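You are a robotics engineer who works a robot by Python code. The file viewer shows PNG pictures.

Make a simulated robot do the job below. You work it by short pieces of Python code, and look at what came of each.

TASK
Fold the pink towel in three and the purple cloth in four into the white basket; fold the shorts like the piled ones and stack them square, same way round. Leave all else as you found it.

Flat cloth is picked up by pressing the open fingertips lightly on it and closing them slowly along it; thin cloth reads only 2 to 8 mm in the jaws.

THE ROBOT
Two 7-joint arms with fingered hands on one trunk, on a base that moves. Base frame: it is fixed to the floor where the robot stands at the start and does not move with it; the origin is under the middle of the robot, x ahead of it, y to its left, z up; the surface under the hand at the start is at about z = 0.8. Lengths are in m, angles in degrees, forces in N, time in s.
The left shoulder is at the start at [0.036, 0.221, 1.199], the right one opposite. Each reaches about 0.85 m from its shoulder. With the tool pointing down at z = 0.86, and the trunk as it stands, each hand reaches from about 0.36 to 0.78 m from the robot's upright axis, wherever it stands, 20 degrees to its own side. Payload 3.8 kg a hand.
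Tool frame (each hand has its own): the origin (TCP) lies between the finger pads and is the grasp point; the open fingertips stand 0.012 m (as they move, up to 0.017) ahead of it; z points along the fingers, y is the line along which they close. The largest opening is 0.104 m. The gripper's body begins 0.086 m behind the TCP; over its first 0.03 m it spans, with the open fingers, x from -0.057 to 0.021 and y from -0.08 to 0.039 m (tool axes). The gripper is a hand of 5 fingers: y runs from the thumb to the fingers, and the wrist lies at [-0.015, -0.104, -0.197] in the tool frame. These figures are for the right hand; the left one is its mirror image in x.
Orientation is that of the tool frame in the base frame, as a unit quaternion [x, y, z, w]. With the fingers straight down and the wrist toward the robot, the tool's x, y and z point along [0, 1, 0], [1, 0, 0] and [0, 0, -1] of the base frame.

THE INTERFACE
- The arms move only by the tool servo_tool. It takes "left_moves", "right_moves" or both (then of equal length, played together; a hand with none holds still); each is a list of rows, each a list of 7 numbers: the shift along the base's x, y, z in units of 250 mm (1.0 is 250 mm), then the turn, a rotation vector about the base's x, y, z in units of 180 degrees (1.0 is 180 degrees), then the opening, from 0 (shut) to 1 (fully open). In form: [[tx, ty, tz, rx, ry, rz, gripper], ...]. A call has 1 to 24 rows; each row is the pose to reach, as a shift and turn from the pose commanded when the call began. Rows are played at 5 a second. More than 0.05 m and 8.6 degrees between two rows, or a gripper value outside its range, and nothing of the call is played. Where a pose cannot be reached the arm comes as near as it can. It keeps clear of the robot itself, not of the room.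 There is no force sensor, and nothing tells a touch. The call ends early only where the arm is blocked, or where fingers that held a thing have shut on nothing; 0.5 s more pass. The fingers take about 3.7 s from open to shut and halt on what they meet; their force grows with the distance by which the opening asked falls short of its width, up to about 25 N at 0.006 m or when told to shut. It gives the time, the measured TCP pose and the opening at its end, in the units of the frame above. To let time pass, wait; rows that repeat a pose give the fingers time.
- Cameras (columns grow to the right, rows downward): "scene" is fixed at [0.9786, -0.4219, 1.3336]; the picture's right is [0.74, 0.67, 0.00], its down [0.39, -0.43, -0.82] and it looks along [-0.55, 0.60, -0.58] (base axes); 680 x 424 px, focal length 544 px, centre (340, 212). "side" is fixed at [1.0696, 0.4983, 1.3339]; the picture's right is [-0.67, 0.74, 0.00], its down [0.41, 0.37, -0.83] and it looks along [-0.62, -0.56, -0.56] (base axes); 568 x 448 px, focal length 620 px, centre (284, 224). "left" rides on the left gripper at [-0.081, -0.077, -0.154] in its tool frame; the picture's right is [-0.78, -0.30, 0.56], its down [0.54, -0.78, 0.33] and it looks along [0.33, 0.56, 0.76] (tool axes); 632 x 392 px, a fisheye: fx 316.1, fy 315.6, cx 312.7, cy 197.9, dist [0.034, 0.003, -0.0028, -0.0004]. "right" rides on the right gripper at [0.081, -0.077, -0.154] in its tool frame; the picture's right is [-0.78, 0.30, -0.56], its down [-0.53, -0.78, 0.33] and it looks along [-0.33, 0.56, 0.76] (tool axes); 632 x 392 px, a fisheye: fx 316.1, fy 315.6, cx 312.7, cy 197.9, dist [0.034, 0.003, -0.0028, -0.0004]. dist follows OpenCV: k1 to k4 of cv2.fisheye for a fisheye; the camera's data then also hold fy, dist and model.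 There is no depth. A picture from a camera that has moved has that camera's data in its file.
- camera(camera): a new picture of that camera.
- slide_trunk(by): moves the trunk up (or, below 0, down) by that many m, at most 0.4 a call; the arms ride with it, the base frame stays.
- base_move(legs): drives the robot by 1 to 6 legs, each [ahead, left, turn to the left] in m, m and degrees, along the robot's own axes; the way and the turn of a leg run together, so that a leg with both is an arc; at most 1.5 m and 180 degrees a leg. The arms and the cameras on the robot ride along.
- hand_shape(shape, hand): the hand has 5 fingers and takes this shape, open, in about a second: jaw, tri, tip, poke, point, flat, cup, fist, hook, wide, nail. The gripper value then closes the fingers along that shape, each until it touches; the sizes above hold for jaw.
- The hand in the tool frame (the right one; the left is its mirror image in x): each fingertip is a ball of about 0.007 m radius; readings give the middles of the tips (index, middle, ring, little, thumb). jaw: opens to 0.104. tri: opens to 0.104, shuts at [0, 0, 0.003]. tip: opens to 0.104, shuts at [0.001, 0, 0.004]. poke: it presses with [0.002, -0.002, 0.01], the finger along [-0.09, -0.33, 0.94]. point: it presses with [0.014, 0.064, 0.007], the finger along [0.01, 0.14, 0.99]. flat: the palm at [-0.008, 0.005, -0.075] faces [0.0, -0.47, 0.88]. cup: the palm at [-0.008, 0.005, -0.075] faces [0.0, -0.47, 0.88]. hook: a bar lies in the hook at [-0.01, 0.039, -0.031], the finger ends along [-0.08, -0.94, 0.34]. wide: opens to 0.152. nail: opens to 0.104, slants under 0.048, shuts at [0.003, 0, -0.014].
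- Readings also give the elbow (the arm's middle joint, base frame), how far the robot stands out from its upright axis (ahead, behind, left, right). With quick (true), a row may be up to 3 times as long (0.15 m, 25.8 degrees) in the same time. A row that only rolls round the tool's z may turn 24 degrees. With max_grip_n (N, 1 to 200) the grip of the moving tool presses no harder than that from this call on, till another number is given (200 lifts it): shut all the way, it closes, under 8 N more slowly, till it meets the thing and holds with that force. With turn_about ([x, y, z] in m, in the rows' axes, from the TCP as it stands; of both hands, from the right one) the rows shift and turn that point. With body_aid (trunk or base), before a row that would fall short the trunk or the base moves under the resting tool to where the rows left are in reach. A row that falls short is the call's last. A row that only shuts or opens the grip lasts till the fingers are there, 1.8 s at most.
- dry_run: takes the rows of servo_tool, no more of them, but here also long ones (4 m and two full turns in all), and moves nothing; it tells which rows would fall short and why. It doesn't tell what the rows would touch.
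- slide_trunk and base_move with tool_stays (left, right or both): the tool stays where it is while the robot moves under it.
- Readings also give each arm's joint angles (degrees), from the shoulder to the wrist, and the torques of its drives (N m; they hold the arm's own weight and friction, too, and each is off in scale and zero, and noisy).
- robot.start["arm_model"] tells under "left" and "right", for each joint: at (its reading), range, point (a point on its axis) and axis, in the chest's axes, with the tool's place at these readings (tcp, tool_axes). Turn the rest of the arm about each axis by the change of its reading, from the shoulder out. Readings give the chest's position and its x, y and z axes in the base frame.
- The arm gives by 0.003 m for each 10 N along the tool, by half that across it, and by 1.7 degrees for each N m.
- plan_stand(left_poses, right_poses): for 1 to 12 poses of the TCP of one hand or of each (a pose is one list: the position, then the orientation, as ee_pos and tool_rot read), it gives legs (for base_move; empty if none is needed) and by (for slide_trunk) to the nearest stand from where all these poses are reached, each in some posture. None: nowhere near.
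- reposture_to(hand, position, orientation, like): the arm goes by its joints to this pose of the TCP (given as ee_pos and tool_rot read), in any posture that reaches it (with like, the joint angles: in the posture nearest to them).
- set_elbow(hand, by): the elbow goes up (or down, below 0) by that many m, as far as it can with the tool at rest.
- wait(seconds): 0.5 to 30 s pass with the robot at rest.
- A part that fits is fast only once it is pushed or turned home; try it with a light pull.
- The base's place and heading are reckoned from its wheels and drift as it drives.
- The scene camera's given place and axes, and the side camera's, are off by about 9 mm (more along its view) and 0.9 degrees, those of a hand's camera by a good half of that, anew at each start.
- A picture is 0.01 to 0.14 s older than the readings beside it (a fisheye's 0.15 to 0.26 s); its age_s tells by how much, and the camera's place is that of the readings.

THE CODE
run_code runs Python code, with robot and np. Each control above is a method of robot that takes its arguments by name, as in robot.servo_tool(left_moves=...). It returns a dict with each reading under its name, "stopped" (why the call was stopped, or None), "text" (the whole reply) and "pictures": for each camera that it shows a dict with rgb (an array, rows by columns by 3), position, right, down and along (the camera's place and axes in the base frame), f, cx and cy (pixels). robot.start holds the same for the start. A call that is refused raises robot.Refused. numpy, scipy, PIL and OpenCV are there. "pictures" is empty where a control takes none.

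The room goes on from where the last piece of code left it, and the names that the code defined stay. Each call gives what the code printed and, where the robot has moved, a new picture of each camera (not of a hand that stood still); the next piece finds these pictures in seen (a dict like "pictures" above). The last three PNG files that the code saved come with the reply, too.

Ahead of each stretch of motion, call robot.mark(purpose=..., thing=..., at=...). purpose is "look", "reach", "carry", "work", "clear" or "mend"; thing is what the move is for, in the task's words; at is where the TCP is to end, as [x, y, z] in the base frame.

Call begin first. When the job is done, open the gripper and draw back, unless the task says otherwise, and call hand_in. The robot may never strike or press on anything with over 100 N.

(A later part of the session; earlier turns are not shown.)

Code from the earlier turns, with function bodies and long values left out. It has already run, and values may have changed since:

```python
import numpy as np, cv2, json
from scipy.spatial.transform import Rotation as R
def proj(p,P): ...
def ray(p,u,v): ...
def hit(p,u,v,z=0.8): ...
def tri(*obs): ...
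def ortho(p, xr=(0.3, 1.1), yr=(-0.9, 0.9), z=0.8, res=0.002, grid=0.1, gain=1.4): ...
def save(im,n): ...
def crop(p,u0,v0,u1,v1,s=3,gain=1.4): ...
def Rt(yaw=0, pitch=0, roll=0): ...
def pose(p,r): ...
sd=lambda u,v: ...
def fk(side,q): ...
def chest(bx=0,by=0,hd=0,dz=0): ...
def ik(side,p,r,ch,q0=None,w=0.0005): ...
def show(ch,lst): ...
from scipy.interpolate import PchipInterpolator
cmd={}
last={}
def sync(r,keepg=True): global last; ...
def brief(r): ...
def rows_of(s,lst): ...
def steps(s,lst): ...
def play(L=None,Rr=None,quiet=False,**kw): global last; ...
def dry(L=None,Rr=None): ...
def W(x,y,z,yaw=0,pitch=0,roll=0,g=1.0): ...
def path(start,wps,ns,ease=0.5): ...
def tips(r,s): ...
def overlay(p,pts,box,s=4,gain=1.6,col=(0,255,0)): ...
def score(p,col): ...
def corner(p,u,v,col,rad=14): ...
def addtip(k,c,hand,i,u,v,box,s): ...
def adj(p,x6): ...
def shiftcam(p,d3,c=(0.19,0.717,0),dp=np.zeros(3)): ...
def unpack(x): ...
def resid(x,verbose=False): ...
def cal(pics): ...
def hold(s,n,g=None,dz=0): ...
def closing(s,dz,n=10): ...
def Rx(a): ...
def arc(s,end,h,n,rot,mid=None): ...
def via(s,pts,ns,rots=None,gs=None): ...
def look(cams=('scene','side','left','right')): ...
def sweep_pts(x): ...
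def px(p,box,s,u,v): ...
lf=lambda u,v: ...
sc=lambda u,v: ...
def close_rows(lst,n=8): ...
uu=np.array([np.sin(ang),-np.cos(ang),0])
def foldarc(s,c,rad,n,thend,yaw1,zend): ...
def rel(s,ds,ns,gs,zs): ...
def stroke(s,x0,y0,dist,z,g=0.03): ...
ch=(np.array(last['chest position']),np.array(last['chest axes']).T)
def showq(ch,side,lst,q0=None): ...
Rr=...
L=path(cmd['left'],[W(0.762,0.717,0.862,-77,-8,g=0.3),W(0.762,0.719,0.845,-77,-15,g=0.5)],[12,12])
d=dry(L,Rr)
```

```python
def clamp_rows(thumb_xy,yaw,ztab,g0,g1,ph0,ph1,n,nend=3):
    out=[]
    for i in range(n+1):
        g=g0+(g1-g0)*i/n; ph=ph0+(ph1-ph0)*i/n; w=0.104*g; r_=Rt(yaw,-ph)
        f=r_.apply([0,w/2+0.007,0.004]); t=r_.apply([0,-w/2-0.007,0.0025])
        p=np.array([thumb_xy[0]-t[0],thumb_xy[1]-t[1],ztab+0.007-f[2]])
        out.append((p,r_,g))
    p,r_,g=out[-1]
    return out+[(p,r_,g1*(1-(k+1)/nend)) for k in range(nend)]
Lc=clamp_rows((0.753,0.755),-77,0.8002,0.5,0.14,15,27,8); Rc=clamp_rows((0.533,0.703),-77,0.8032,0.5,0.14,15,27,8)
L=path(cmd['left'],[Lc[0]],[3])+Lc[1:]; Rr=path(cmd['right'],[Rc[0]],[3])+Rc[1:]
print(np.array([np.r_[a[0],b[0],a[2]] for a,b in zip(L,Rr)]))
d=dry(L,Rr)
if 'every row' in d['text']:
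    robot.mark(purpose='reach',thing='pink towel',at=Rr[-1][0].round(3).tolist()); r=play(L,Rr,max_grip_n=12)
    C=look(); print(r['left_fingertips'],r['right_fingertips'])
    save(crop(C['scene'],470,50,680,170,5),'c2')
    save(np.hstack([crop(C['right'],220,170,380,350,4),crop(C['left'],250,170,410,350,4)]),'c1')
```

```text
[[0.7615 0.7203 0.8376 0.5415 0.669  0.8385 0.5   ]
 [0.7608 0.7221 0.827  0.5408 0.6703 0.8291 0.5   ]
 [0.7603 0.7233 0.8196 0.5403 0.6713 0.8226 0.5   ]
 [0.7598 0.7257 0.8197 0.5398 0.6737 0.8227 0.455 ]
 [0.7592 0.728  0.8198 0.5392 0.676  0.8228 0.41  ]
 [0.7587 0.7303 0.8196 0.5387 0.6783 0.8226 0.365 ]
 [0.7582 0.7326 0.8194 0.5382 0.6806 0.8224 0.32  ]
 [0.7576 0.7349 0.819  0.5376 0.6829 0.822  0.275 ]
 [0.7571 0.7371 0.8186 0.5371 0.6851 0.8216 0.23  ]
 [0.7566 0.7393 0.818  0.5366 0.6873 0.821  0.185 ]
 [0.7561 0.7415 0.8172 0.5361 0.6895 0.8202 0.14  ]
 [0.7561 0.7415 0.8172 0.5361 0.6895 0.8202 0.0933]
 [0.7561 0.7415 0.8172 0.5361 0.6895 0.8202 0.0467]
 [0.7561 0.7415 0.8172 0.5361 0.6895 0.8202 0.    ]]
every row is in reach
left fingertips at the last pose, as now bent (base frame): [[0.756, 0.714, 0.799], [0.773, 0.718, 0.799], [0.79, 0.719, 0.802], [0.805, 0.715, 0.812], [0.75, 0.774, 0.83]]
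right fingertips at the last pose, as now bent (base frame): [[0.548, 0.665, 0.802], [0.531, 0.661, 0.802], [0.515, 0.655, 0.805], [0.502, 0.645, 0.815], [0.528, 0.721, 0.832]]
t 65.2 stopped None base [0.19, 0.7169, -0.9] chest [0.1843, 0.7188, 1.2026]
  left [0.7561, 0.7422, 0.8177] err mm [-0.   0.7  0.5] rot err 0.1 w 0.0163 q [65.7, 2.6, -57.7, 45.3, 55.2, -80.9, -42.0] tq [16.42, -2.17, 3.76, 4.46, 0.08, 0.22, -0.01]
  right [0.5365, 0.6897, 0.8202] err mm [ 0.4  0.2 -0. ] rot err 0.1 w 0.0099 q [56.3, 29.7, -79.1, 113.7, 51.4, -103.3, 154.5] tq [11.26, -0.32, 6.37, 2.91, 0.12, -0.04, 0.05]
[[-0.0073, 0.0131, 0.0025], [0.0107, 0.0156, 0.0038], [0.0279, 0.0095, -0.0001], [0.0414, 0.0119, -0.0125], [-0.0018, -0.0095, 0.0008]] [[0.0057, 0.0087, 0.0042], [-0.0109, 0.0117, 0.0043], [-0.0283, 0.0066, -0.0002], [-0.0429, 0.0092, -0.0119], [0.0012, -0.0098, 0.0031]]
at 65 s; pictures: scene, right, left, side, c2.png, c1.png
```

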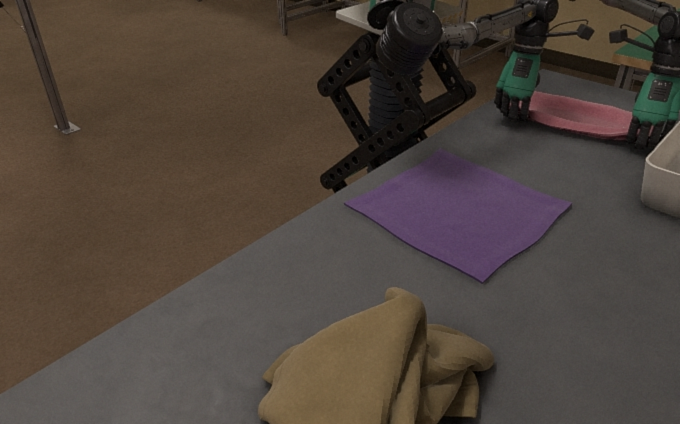

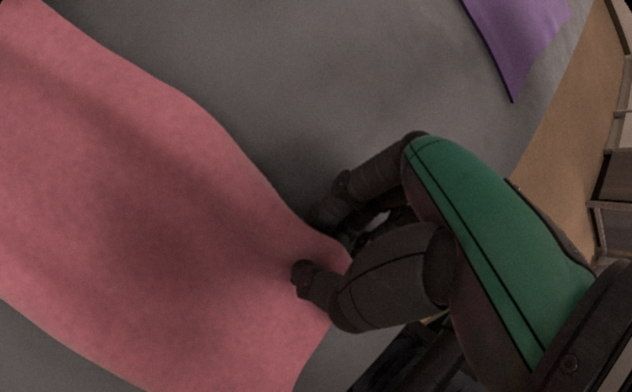

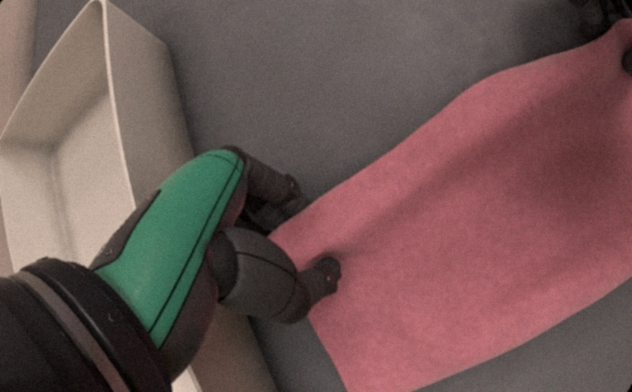

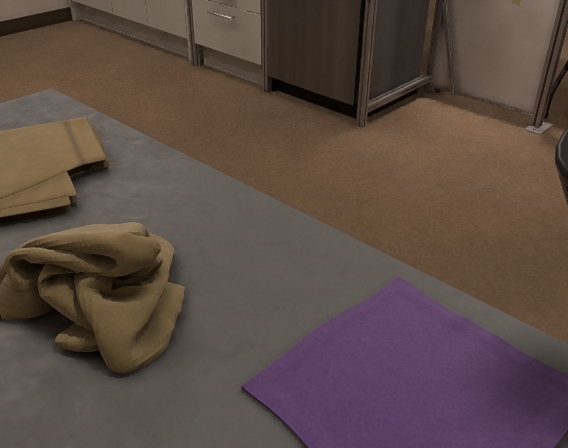

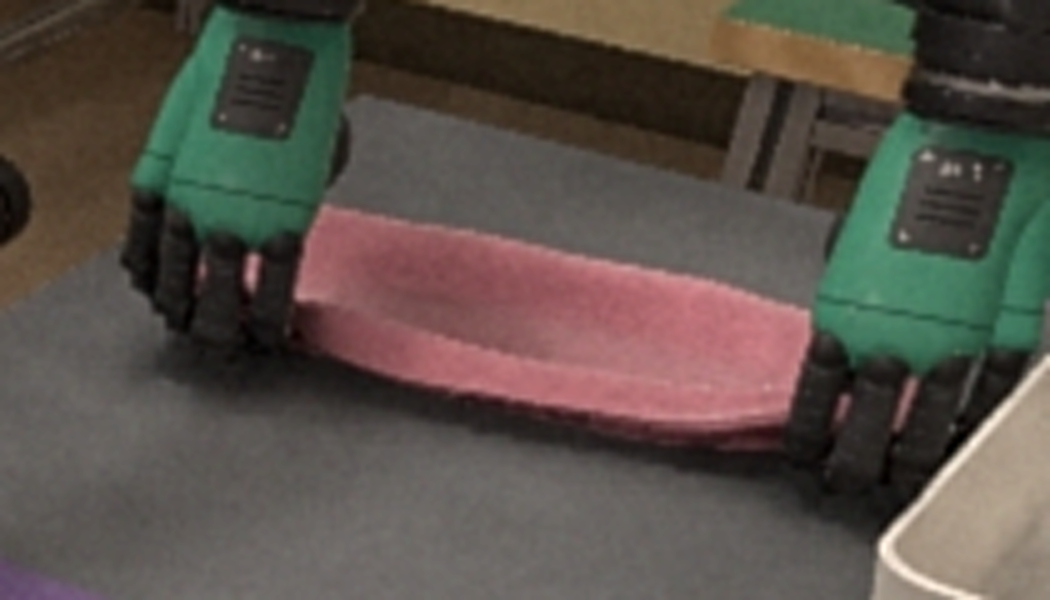

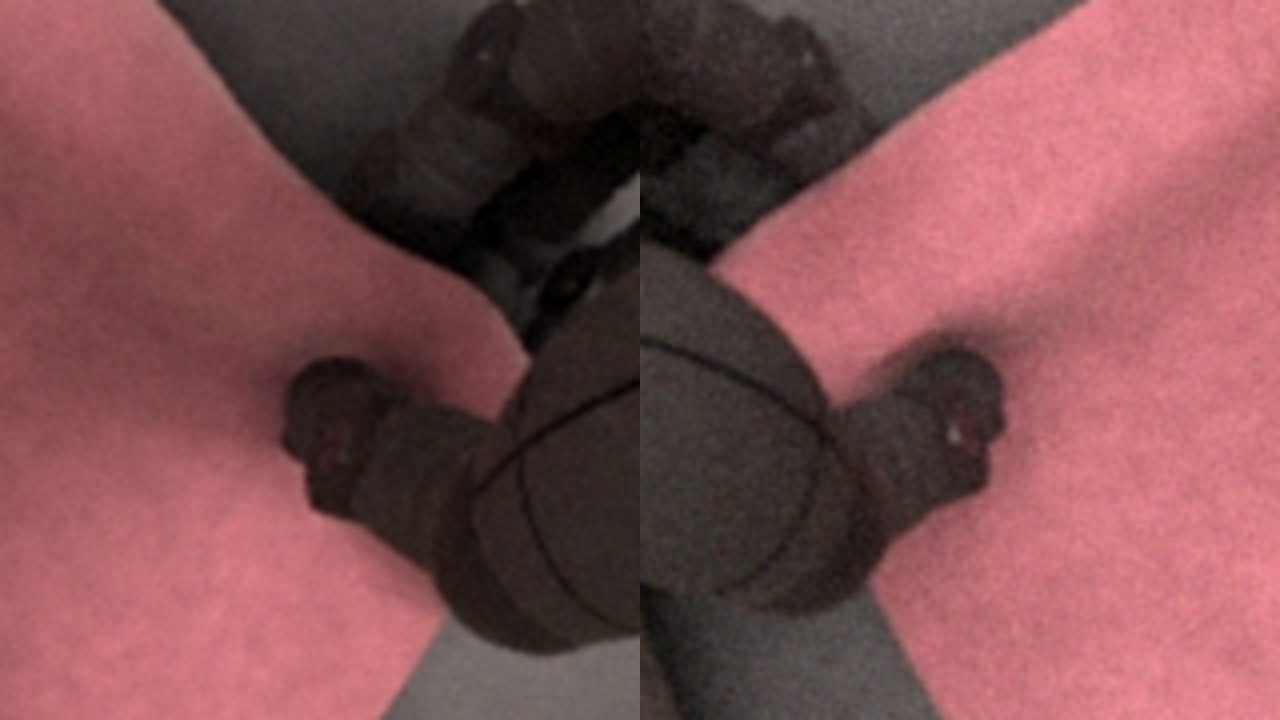

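```python
L=path(cmd['left'],[W(0.753,0.756,0.89,-77,-25,g=0)],[5]); Rr=path(cmd['right'],[W(0.533,0.704,0.89,-77,-25,g=0)],[5])
robot.mark(purpose='carry',thing='pink towel',at=[1.0,0.59,0.83]); r=play(L,Rr)
C=look(); save(crop(C['scene'],470,20,680,170,5),'c2')
```

```text
t 66.7 stopped None base [0.1899, 0.7169, -0.9] chest [0.1849, 0.7188, 1.2015]
  left [0.7528, 0.7571, 0.8901] err mm [-0.2  1.1  0.1] rot err 0.2 w 0.0144 q [68.5, 10.0, -56.0, 59.3, 59.9, -89.2, -37.2] tq [17.24, -1.8, 5.09, 4.52, 0.09, 0.18, -0.03]
  right [0.5324, 0.7043, 0.8898] err mm [-0.6  0.3 -0.2] rot err 0.3 w 0.0087 q [65.6, 26.1, -78.0, 117.1, 61.8, -111.2, 160.9] tq [12.71, -1.07, 7.22, 2.2, -0.03, -0.21, 0.01]
at 67 s; pictures: scene, right, left, side, c2.png
```

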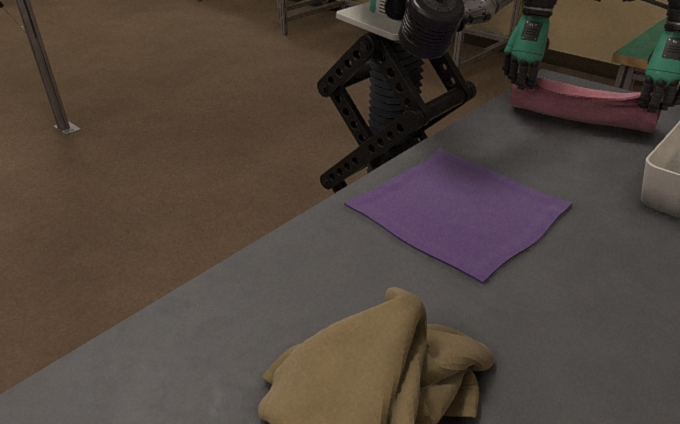

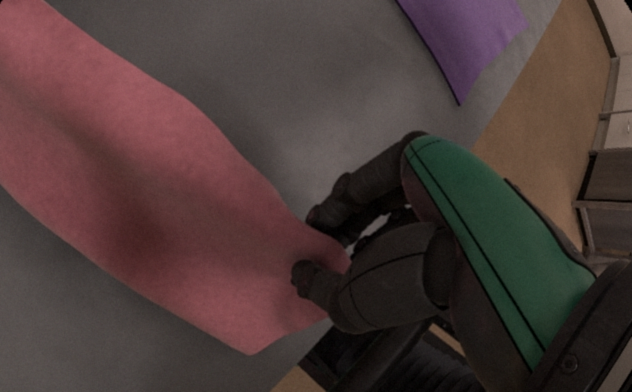

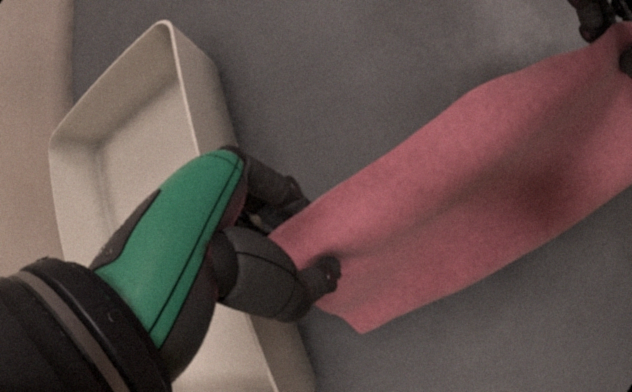

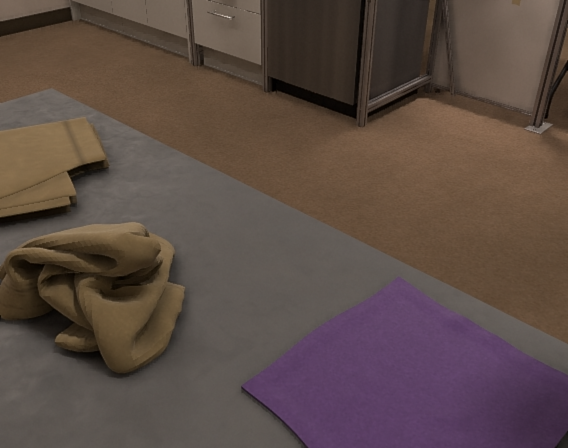

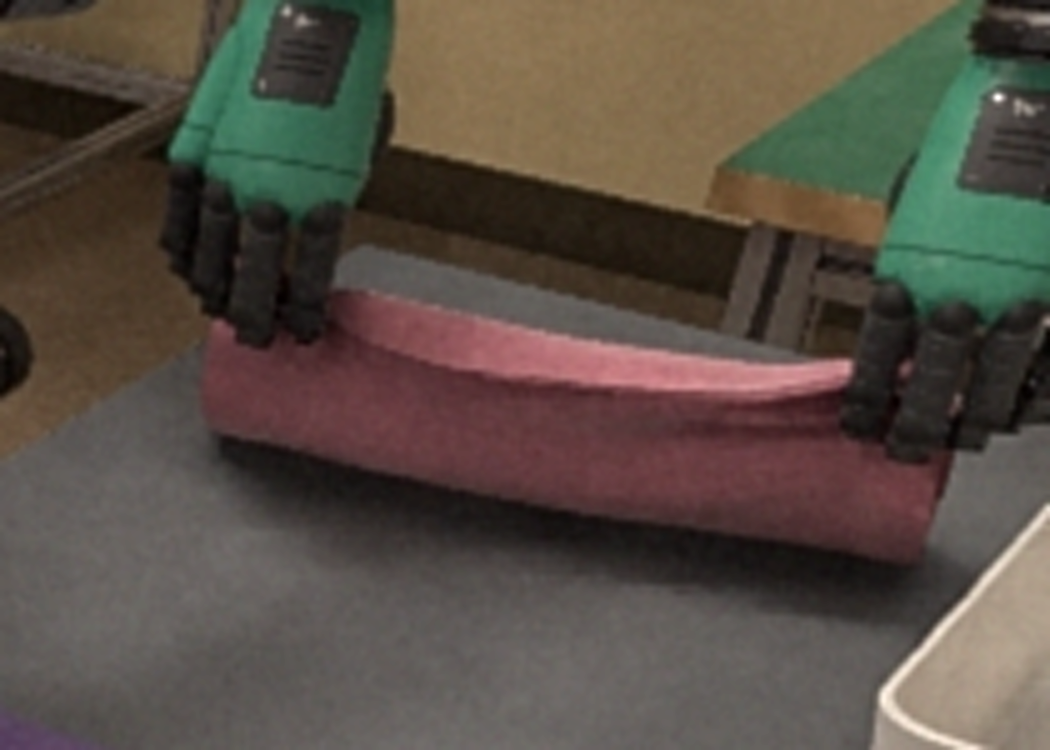

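```python
def pair(cw,ns,sep,g=0.0,start=None):
    # cw: list of (x,y,z,yaw,pitch); both hands parallel, 'sep' apart
    t=np.r_[0,np.cumsum(ns)]; A=PchipInterpolator(t,np.array([start]+list(cw),float))(np.arange(1,t[-1]+1))
    L=[];Rr=[]
    for x,y,z,yaw,ph in A:
        e=np.array([-np.sin(np.radians(yaw)),np.cos(np.radians(yaw)),0])*sep/2; c=np.array([x,y,z]); r_=Rt(yaw,ph)
        L.append((c+e,r_,g)); Rr.append((c-e,r_,g))
    return L,Rr
L,Rr=pair([(0.655,0.735,0.96,-62,-15),(0.72,0.74,1.03,-25,2),(0.835,0.742,1.045,0,15)],[4,7,6],0.226,start=(0.643,0.73,0.89,-76.7,-25))
print(steps('left',L),steps('right',Rr))
d=dry(L,Rr)
if 'every row' in d['text']:
    robot.mark(purpose='carry',thing='pink towel',at=[1.0,0.59,0.83]); r=play(L,Rr)
```

```text
(np.float64(0.021265658837838007), np.float64(6.198173006055683)) (np.float64(0.03062144545653755), np.float64(6.198173006055683))
every row is in reach
left fingertips at the last pose, as now bent (base frame): [[0.848, 0.85, 1.046], [0.849, 0.867, 1.046], [0.843, 0.884, 1.047], [0.842, 0.899, 1.06], [0.826, 0.854, 1.042]]
right fingertips at the last pose, as now bent (base frame): [[0.844, 0.636, 1.044], [0.846, 0.618, 1.045], [0.84, 0.602, 1.047], [0.838, 0.588, 1.058], [0.826, 0.63, 1.041]]
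t 70.9 stopped None base [0.19, 0.7169, -0.9] chest [0.1839, 0.7191, 1.2045]
  left [0.835, 0.8564, 1.0445] err mm [ 0.   1.4 -0.5] rot err 0.2 w 0.0106 q [58.5, 29.3, -39.5, 95.9, 23.1, -79.0, 38.6] tq [14.95, 1.53, 6.08, 4.84, -0.74, 0.83, 0.01]
  right [0.8347, 0.6299, 1.0452] err mm [-0.3  0.9  0.2] rot err 0.4 w 0.0068 q [105.7, 32.2, -102.5, 90.7, 49.8, -59.2, 72.7] tq [17.76, 0.26, 9.41, -1.6, -1.03, 0.5, 0.1]
at 71 s; pictures: scene, right, left, side
```

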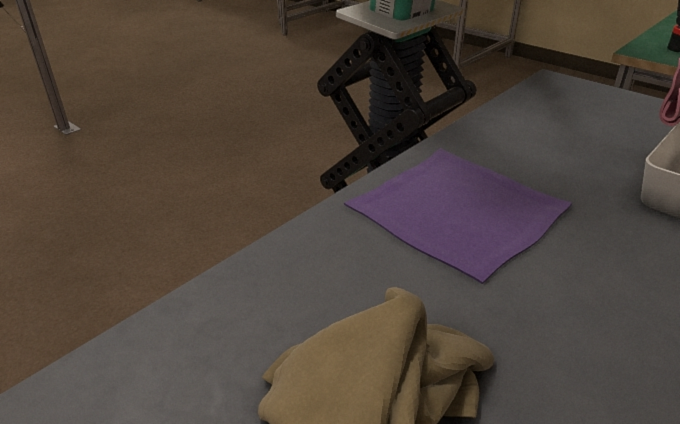

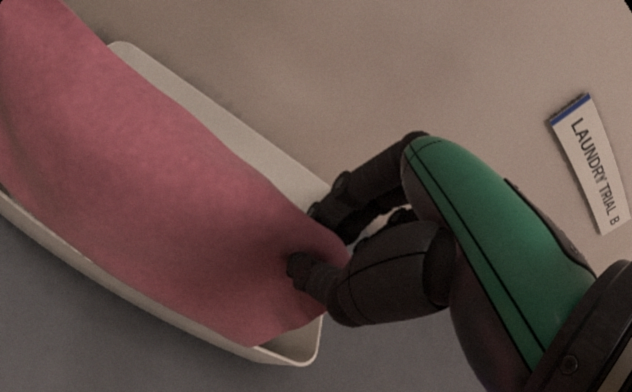

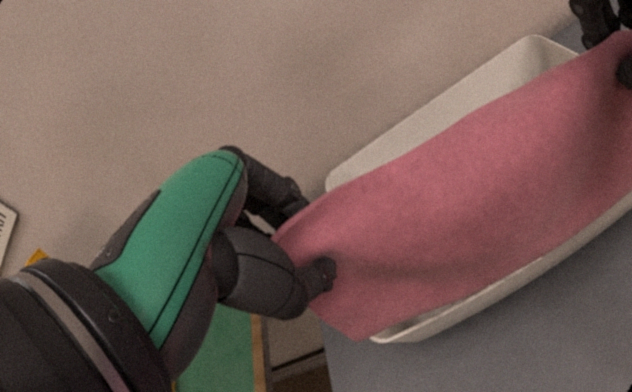

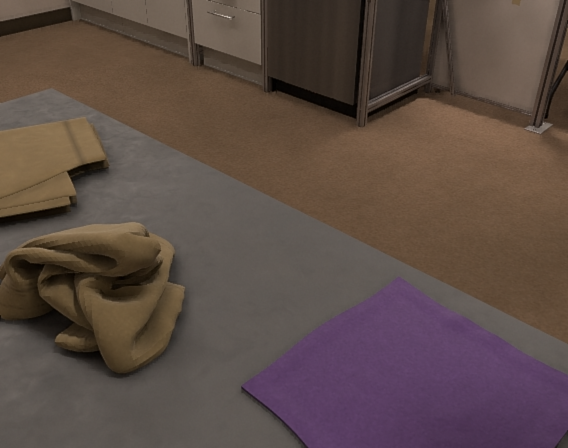

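```python
robot.mark(purpose='carry',thing='pink towel',at=[1.0,0.59,0.83])
r=robot.base_move(legs=[[0.052,-0.037,0]]); sync(r); brief(r)
if not r['stopped'] and r['right_ee_pos'][0]>0.875:
    r=robot.slide_trunk(by=-0.09); sync(r); brief(r); print(r['chest axes'],r['stands out'])
```

```text
t 72.7 stopped None base [0.24, 0.68, -1.1] chest [0.2347, 0.6802, 1.2043]
  left [0.8856, 0.816, 1.0452] err mm [0. 0. 0.] rot err 0.0 w 0.0091 q [58.5, 29.3, -39.5, 96.0, 23.1, -79.0, 38.6] tq [15.12, 0.79, 5.91, 4.68, -0.69, 0.84, 0.04]
  right [0.8854, 0.5892, 1.0451] err mm [0. 0. 0.] rot err 0.0 w 0.0068 q [105.6, 32.2, -102.5, 90.7, 49.7, -59.1, 72.9] tq [17.71, -0.19, 9.4, -1.83, -0.96, 0.42, 0.1]
t 74.5 stopped None base [0.2398, 0.68, -1.1] chest [0.2647, 0.6793, 1.1109]
  left [0.8856, 0.816, 0.9569] err mm [0. 0. 0.] rot err 0.0 w 0.0091 q [54.1, 20.1, -25.1, 103.9, 13.2, -87.0, 28.4] tq [13.92, 1.0, 3.96, 4.99, -0.63, 1.0, 0.07]
  right [0.8852, 0.5889, 0.9562] err mm [0. 0. 0.] rot err 0.0 w 0.0068 q [75.3, 29.4, -55.8, 98.8, 27.4, -80.9, 51.9] tq [16.76, -0.14, 8.55, 1.83, -0.94, 0.85, 0.1]
[[0.9815, -0.0213, -0.1904], [0.0217, 0.9998, -0.0001], [0.1903, -0.0041, 0.9817]] [0.69, 0.38, 0.38, 0.42]
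at 74 s; pictures: scene, right, left, side
```

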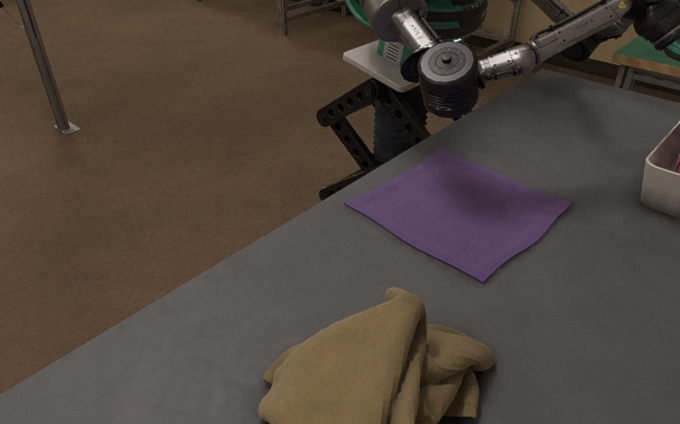

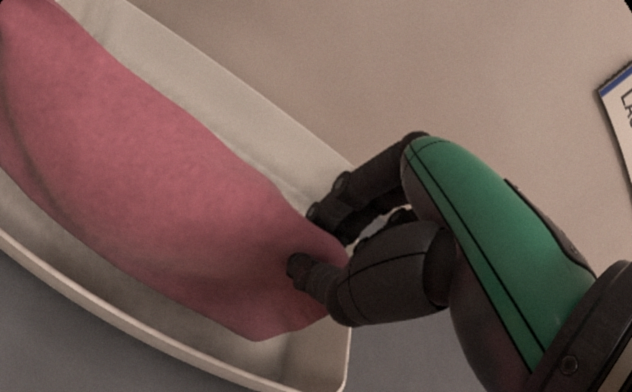

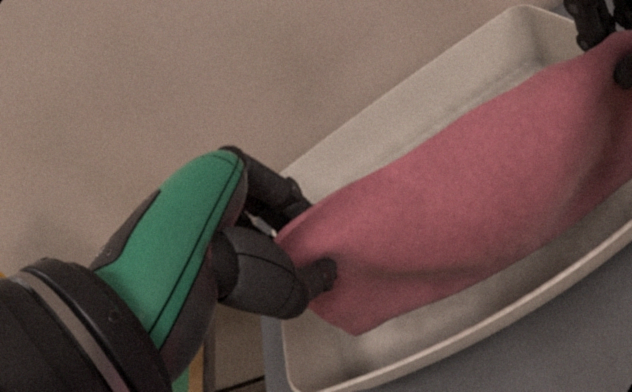

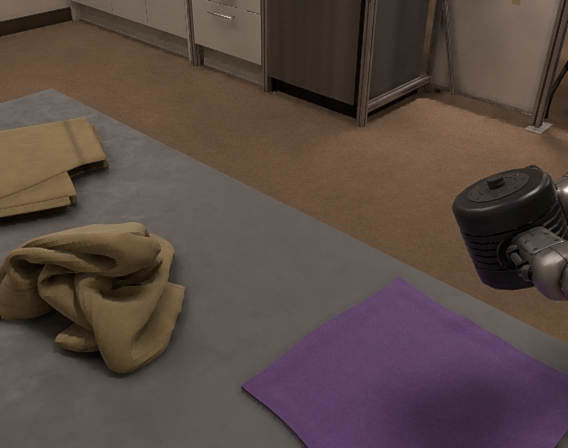

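```python
L,Rr=pair([(0.905,0.703,0.935,0,15),(0.965,0.703,0.885,0,15),(1.018,0.703,0.833,0,15)],[2,4,4],0.227,start=(0.8854,0.7025,0.9565,-0.2,15))
d=dry(L,Rr)
if 'every row' in d['text']:
    robot.mark(purpose='carry',thing='pink towel',at=[1.018,0.59,0.833]); r=play(L,Rr)
    C=look()
    save(np.hstack([ortho(C[c],xr=(0.75,1.2),yr=(0.45,0.95),z=0.82,res=0.001,grid=0.05) for c in ('left','right')]),'o1')
```

```text
every row is in reach
left fingertips at the last pose, as now bent (base frame): [[1.032, 0.81, 0.831], [1.032, 0.827, 0.83], [1.026, 0.843, 0.832], [1.023, 0.859, 0.845], [1.012, 0.817, 0.828]]
right fingertips at the last pose, as now bent (base frame): [[1.031, 0.596, 0.83], [1.03, 0.579, 0.831], [1.022, 0.562, 0.833], [1.021, 0.548, 0.845], [1.013, 0.595, 0.828]]
t 78.1 stopped None base [0.2399, 0.6801, -1.1] chest [0.2652, 0.6791, 1.1111]
  left [1.0181, 0.8166, 0.8311] err mm [ 0.1  0.1 -1.9] rot err 0.3 w 0.0091 q [64.7, 11.7, -33.2, 57.6, 12.6, -53.9, 26.6] tq [17.7, -0.82, 3.46, 6.48, -0.46, 0.94, 0.02]
  right [1.0179, 0.5894, 0.8316] err mm [-0.1 -0.1 -1.4] rot err 0.4 w 0.0068 q [77.0, 9.6, -59.3, 48.9, 23.3, -49.8, 41.9] tq [19.53, -0.4, 5.51, 3.47, -0.58, 0.87, 0.08]
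at 78 s; pictures: scene, right, left, side, o1.png
```

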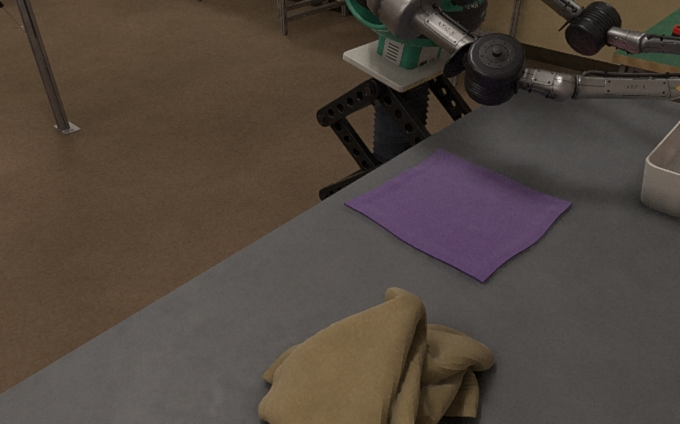

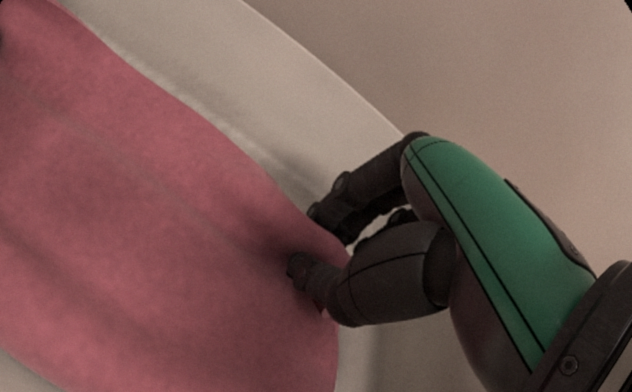

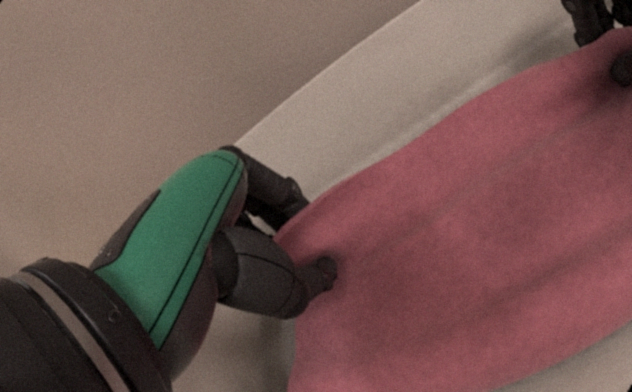

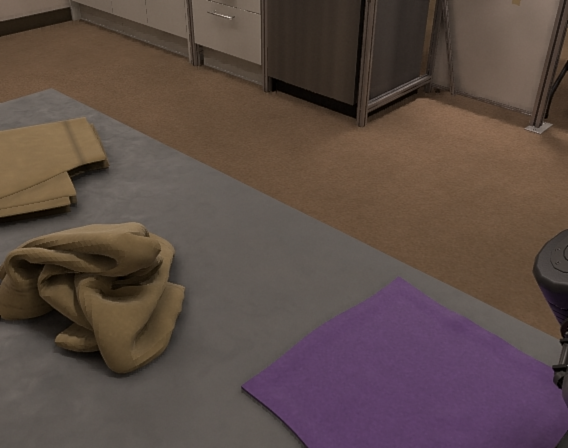

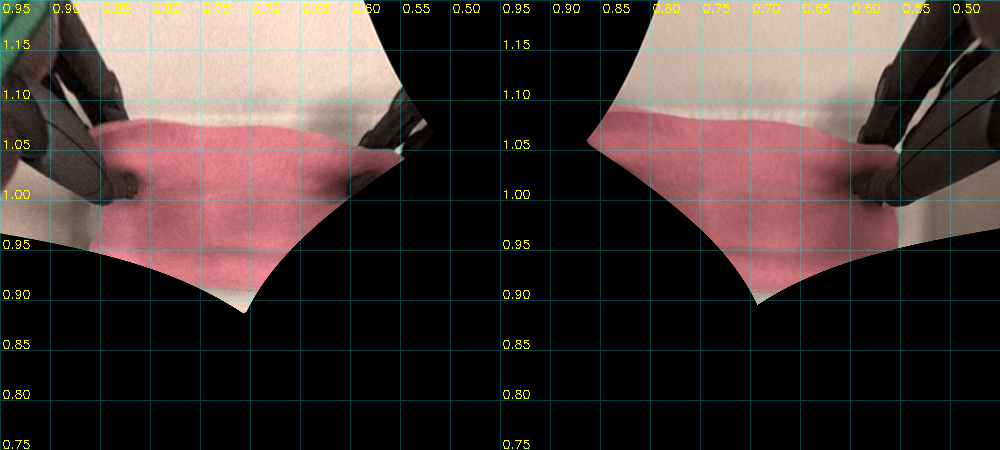

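```python
L=via('left',[(1.04,None,0.846),(1.04,None,0.88),(0.97,0.83,0.97)],[7,2,4],gs=[0.52,0.52,0.5])
Rr=via('right',[(1.04,None,0.846),(1.04,None,0.88),(0.97,0.575,0.97)],[7,2,4],gs=[0.52,0.52,0.5])
d=dry(L,Rr)
if 'every row' in d['text']:
    robot.mark(purpose='clear',thing='pink towel',at=[0.97,0.575,0.97]); r=play(L,Rr)
    C=look()
    save(np.hstack([ortho(C[c],xr=(0.75,1.2),yr=(0.45,0.95),z=0.82,res=0.001,grid=0.05) for c in ('left','right')]),'o1')
```

```text
every row is in reach
left fingertips at the last pose, as now bent (base frame): [[0.984, 0.824, 0.968], [0.985, 0.841, 0.967], [0.978, 0.857, 0.969], [0.975, 0.873, 0.982], [0.964, 0.831, 0.965]]
right fingertips at the last pose, as now bent (base frame): [[0.983, 0.581, 0.967], [0.982, 0.564, 0.968], [0.974, 0.547, 0.97], [0.973, 0.533, 0.982], [0.965, 0.58, 0.966]]
t 81.3 stopped None base [0.2398, 0.6801, -1.1] chest [0.2653, 0.6791, 1.1113]
  left [0.9702, 0.83, 0.968] err mm [ 0.2  0.  -2. ] rot err 0.2 w 0.0517 q [67.4, 17.6, -28.4, 80.2, 17.2, -76.7, 25.0] tq [16.81, -0.39, 4.22, 5.7, -0.31, 0.81, -0.01]
  right [0.97, 0.5751, 0.9681] err mm [ 0.   0.1 -1.9] rot err 0.3 w 0.0524 q [82.2, 21.0, -55.4, 74.8, 29.9, -70.7, 41.9] tq [19.58, -0.51, 7.93, 2.63, -0.52, 0.79, 0.05]
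at 81 s; pictures: scene, right, left, side, o1.png
```

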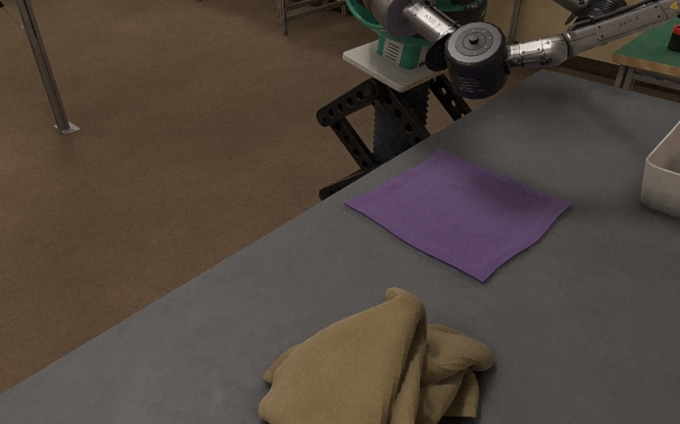

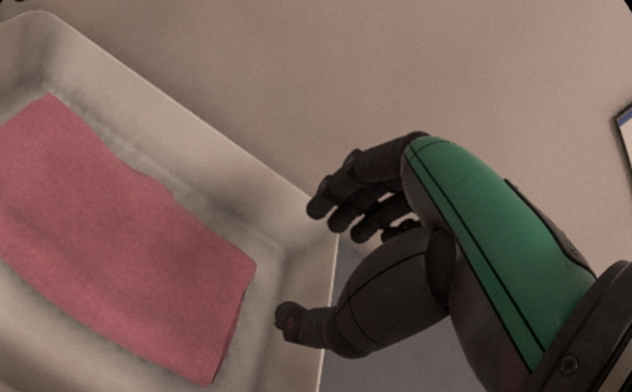

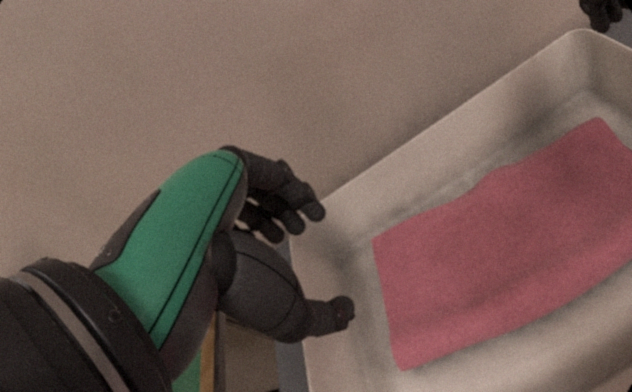

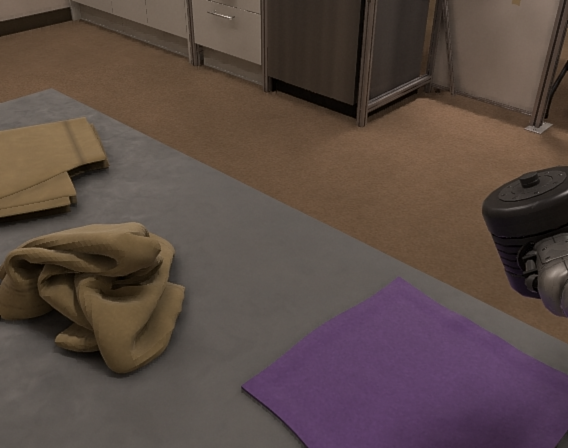

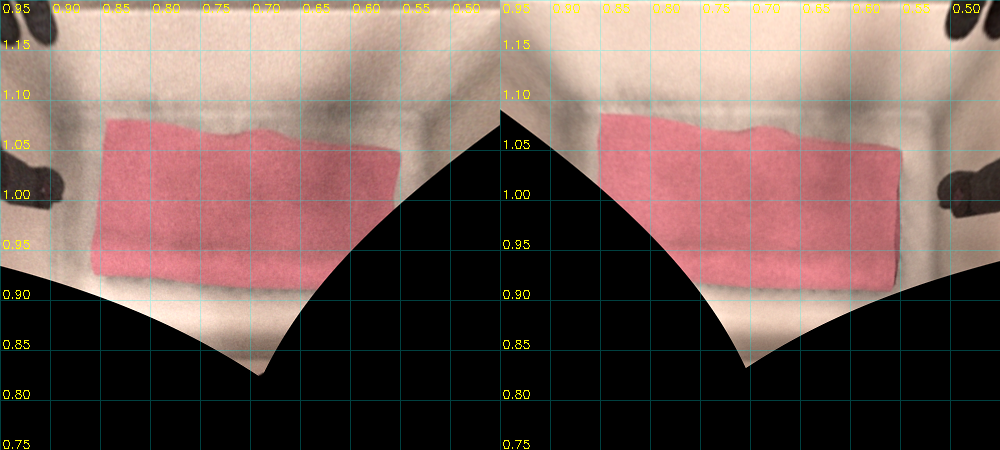

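```python
def goto(x,y,hd=0.0,**kw):
    bx,by,h=last['robot x, y, heading']; d=R.from_euler('z',-h,degrees=True).apply([x-bx,y-by,0])
    r=robot.base_move(legs=[[float(d[0]),float(d[1]),float(hd-h)]],**kw); sync(r); brief(r); return r
robot.mark(purpose='reach',thing='purple cloth',at=[0.72,0.18,0.82])
r=goto(0.08,0.295,-1.1)
C=look()
save(np.hstack([ortho(C[c],xr=(0.4,0.85),yr=(0.05,0.5),z=0.805,res=0.001,grid=0.05) for c in ('scene','side','right')]),'o1')
```

```text
t 84.7 stopped None base [0.0771, 0.2891, -1.8] chest [0.0974, 0.2891, 1.1111]
  left [0.8044, 0.4311, 0.9681] err mm [0. 0. 0.] rot err 0.0 w 0.0521 q [67.4, 17.5, -28.3, 80.0, 17.2, -76.8, 24.9] tq [16.34, 0.25, 4.12, 5.64, -0.44, 0.91, 0.0]
  right [0.801, 0.1765, 0.9683] err mm [0. 0. 0.] rot err 0.0 w 0.0524 q [82.3, 20.9, -55.3, 74.5, 30.0, -70.8, 41.7] tq [18.93, 0.21, 7.72, 2.77, -0.64, 0.9, 0.08]
at 85 s; pictures: scene, right, left, side, o1.png
```

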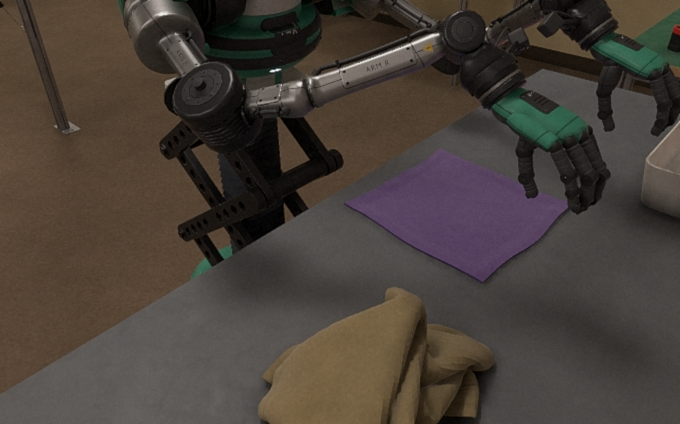

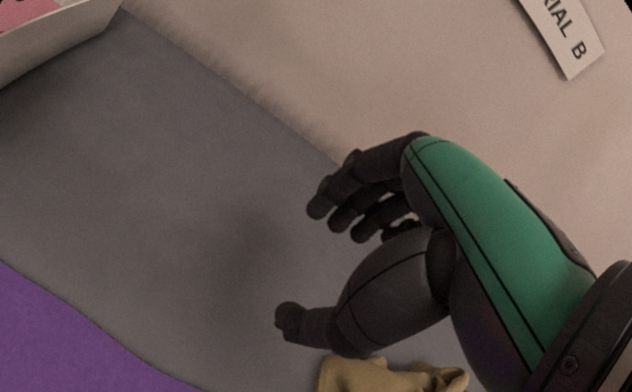

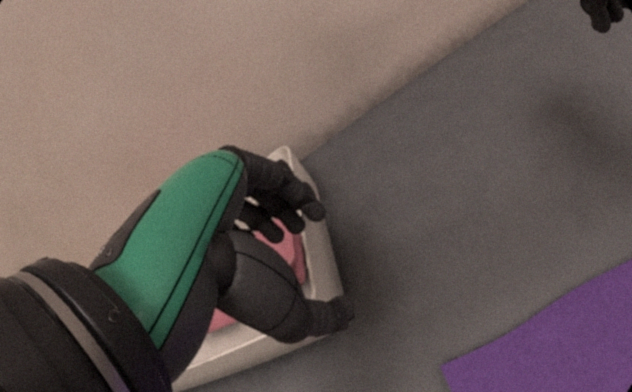

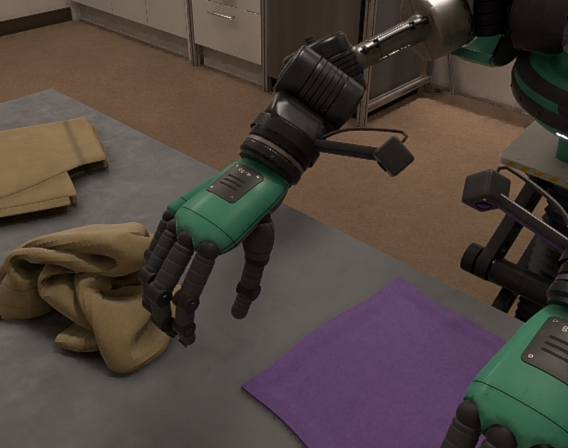

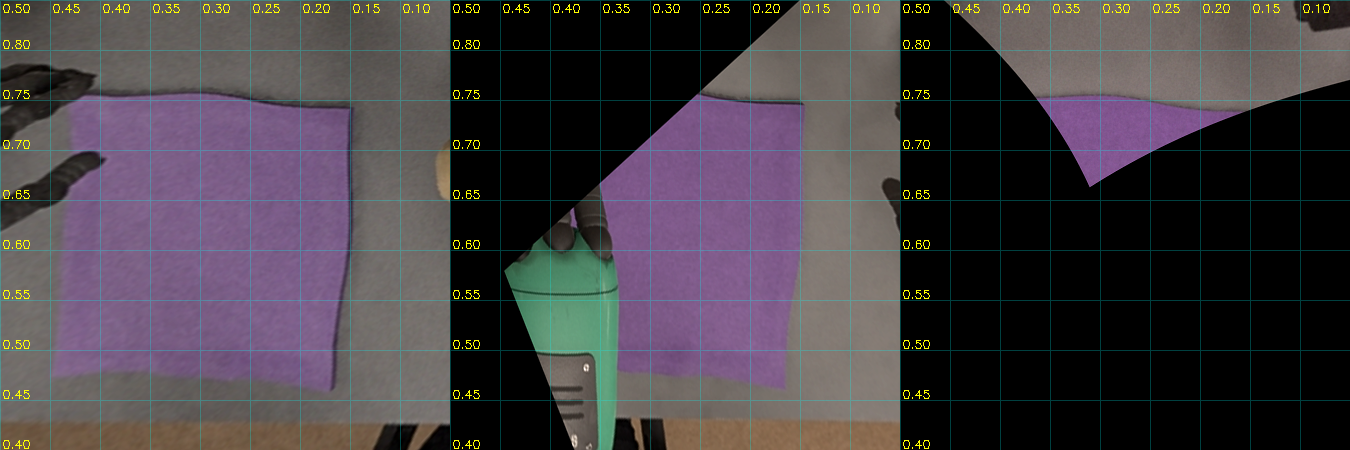

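```python
L=path(cmd['left'],[W(0.722,0.396,0.84,-3,0,g=0.38)],[7]); Rr=path(cmd['right'],[W(0.71,0.18,0.84,-3,0,g=0.38)],[7])
L2=L+path(L[-1],[W(0.65,0.40,0.91,-3,10,g=0.38),W(0.51,0.41,0.835,-3,20,g=0.38),W(0.46,0.41,0.83,-3,10,g=0.38)],[3,4,2]); R2=Rr+path(Rr[-1],[W(0.64,0.185,0.91,-3,10,g=0.38),W(0.50,0.194,0.835,-3,20,g=0.38),W(0.45,0.194,0.83,-3,10,g=0.38)],[3,4,2])
d=dry(L2,R2)
d=dry(L,Rr)
if 'every row' in d['text']:
    robot.mark(purpose='reach',thing='purple cloth',at=[0.71,0.18,0.84]); r=play(L,Rr)
    C=look()
    save(np.hstack([ortho(C[c],xr=(0.6,0.8),yr=(0.1,0.48),z=0.805,res=0.0007,grid=0.05) for c in ('left','right')]),'o1')
    print(tips(r,'left'),tips(r,'right'))
```

```text
left hand would fall short: row 14, 15, 16 (row 14: joint 4 at its end (1 is at the shoulder); short by 0.008 m and 1.0 degrees; the last pose is in reach with the trunk moved by 0.05 m; with body_aid the robot looks for a place from which the rows are in reach)
right hand would fall short: row 16 (row 16: joint 4 at its end (1 is at the shoulder); short by 0.021 m and 4.0 degrees; the last pose is in reach with the trunk moved by 0.05 m; with body_aid the robot looks for a place from which the rows are in reach)
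left fingertips at the last pose, as now bent (base frame): [[0.493, 0.403, 0.832], [0.494, 0.42, 0.832], [0.495, 0.436, 0.836], [0.496, 0.452, 0.848], [0.427, 0.412, 0.821]]
right fingertips at the last pose, as now bent (base frame): [[0.483, 0.199, 0.832], [0.483, 0.182, 0.832], [0.482, 0.165, 0.836], [0.481, 0.15, 0.848], [0.417, 0.196, 0.821]]
every row is in reach
left fingertips at the last pose, as now bent (base frame): [[0.755, 0.389, 0.836], [0.756, 0.406, 0.836], [0.757, 0.422, 0.84], [0.76, 0.438, 0.852], [0.688, 0.398, 0.837]]
right fingertips at the last pose, as now bent (base frame): [[0.743, 0.185, 0.836], [0.742, 0.168, 0.836], [0.742, 0.151, 0.84], [0.744, 0.136, 0.852], [0.676, 0.182, 0.837]]
t 86.7 stopped None base [0.0772, 0.2894, -1.8] chest [0.0976, 0.2898, 1.1114]
  left [0.7219, 0.3968, 0.8401] err mm [-0.1  0.8  0.1] rot err 0.2 w 0.0395 q [53.7, 17.4, -31.1, 88.1, 18.6, -83.9, 28.1] tq [15.14, 0.42, 4.3, 5.9, -0.37, 0.67, 0.0]
  right [0.7105, 0.1803, 0.8395] err mm [ 0.5  0.3 -0.5] rot err 0.3 w 0.0403 q [69.5, 26.3, -57.8, 86.9, 32.2, -79.1, 49.7] tq [17.55, -0.5, 8.21, 2.82, -0.53, 0.62, 0.05]
[[0.7485 0.389  0.836 ]
 [0.7496 0.4062 0.8358]
 [0.7504 0.4225 0.8393]
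 [0.7538 0.4381 0.852 ]
 [0.694  0.3982 0.8374]] [[0.739  0.1841 0.8356]
 [0.7364 0.1684 0.8358]
 [0.7362 0.1505 0.8395]
 [0.7371 0.1356 0.8512]
 [0.6826 0.1815 0.8359]]
at 87 s; pictures: scene, right, left, side, o1.png
```

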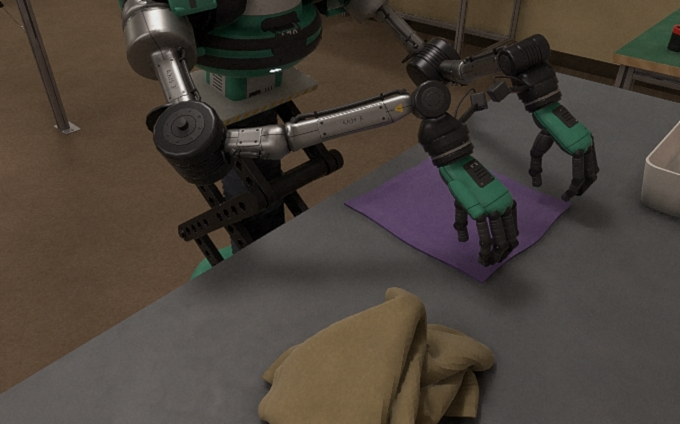

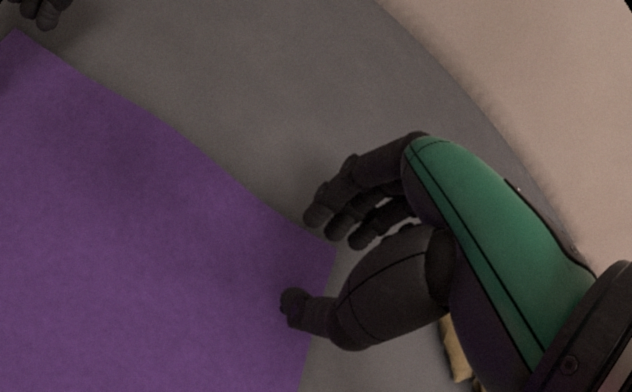

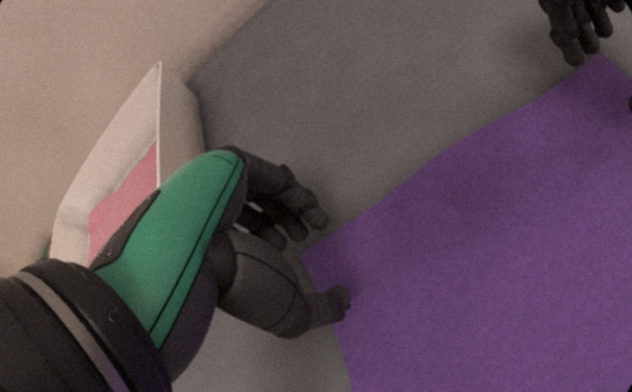

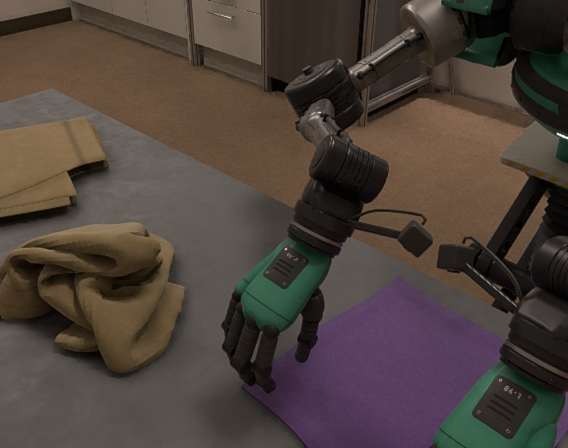

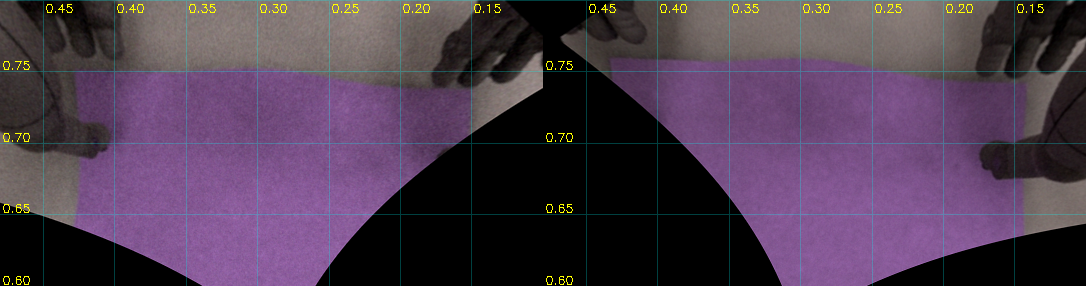

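```python
robot.mark(purpose='reach',thing='purple cloth',at=[0.709,0.18,0.813])
r=robot.slide_trunk(by=0.09,tool_stays='both'); sync(r); brief(r)
L=path(cmd['left'],[W(0.7185,0.396,0.822,-3,0,g=0.38),W(0.7185,0.396,0.8098,-3,0,g=0.38)],[2,2]); Rr=path(cmd['right'],[W(0.709,0.18,0.823,-3,0,g=0.38),W(0.709,0.18,0.8125,-3,0,g=0.38)],[2,2])
r=play(close_rows(L,9),close_rows(Rr,9),max_grip_n=12); print(r['left_fingertips'],r['right_fingertips'])
C=look()
save(np.hstack([ortho(C[c],xr=(0.4,0.85),yr=(0.05,0.5),z=0.805,res=0.001,grid=0.05) for c in ('scene','side','right')]),'o1')
save(np.hstack([crop(C['right'],220,170,380,350,4,2),crop(C['left'],250,170,410,350,4,2)]),'c1')
```

```text
t 88.7 stopped None base [0.0772, 0.2894, -1.8] chest [0.0677, 0.2909, 1.2047]
  left [0.7222, 0.3968, 0.8386] err mm [0. 0. 0.] rot err 0.0 w 0.0395 q [46.6, 14.9, -35.4, 71.3, 16.9, -66.9, 27.9] tq [15.61, 0.22, 3.98, 6.57, -0.4, 0.58, 0.07]
  right [0.7103, 0.181, 0.8384] err mm [0. 0. 0.] rot err 0.0 w 0.0403 q [60.6, 21.0, -63.5, 70.3, 28.8, -63.9, 49.5] tq [18.3, 0.22, 7.33, 3.5, -0.57, 0.56, 0.11]
t 92.4 stopped None base [0.0772, 0.2894, -1.8] chest [0.067, 0.2908, 1.2046]
  left [0.7184, 0.3956, 0.8134] err mm [-0.1 -0.4  3.6] rot err 0.4 w 0.0122 q [44.7, 14.4, -35.8, 69.4, 15.6, -63.4, 28.5] tq [12.42, 0.12, 2.92, 5.03, -0.2, 0.13, -0.05]
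  right [0.709, 0.1795, 0.8152] err mm [ 0.  -0.5  2.7] rot err 0.3 w 0.0118 q [58.9, 20.3, -64.0, 67.8, 27.5, -60.6, 49.3] tq [15.44, 0.63, 5.94, 2.79, -0.22, 0.26, 0.01]
[[-0.0058, 0.0105, 0.0031], [0.0108, 0.011, 0.002], [0.0266, 0.0091, -0.0003], [0.0418, 0.0116, -0.0114], [-0.002, -0.0053, -0.0001]] [[0.0059, 0.0107, 0.0031], [-0.0111, 0.0105, 0.0024], [-0.0271, 0.0081, 0.0003], [-0.043, 0.0104, -0.012], [0.001, -0.0055, 0.0002]]
at 92 s; pictures: scene, right, left, side, o1.png, c1.png
```

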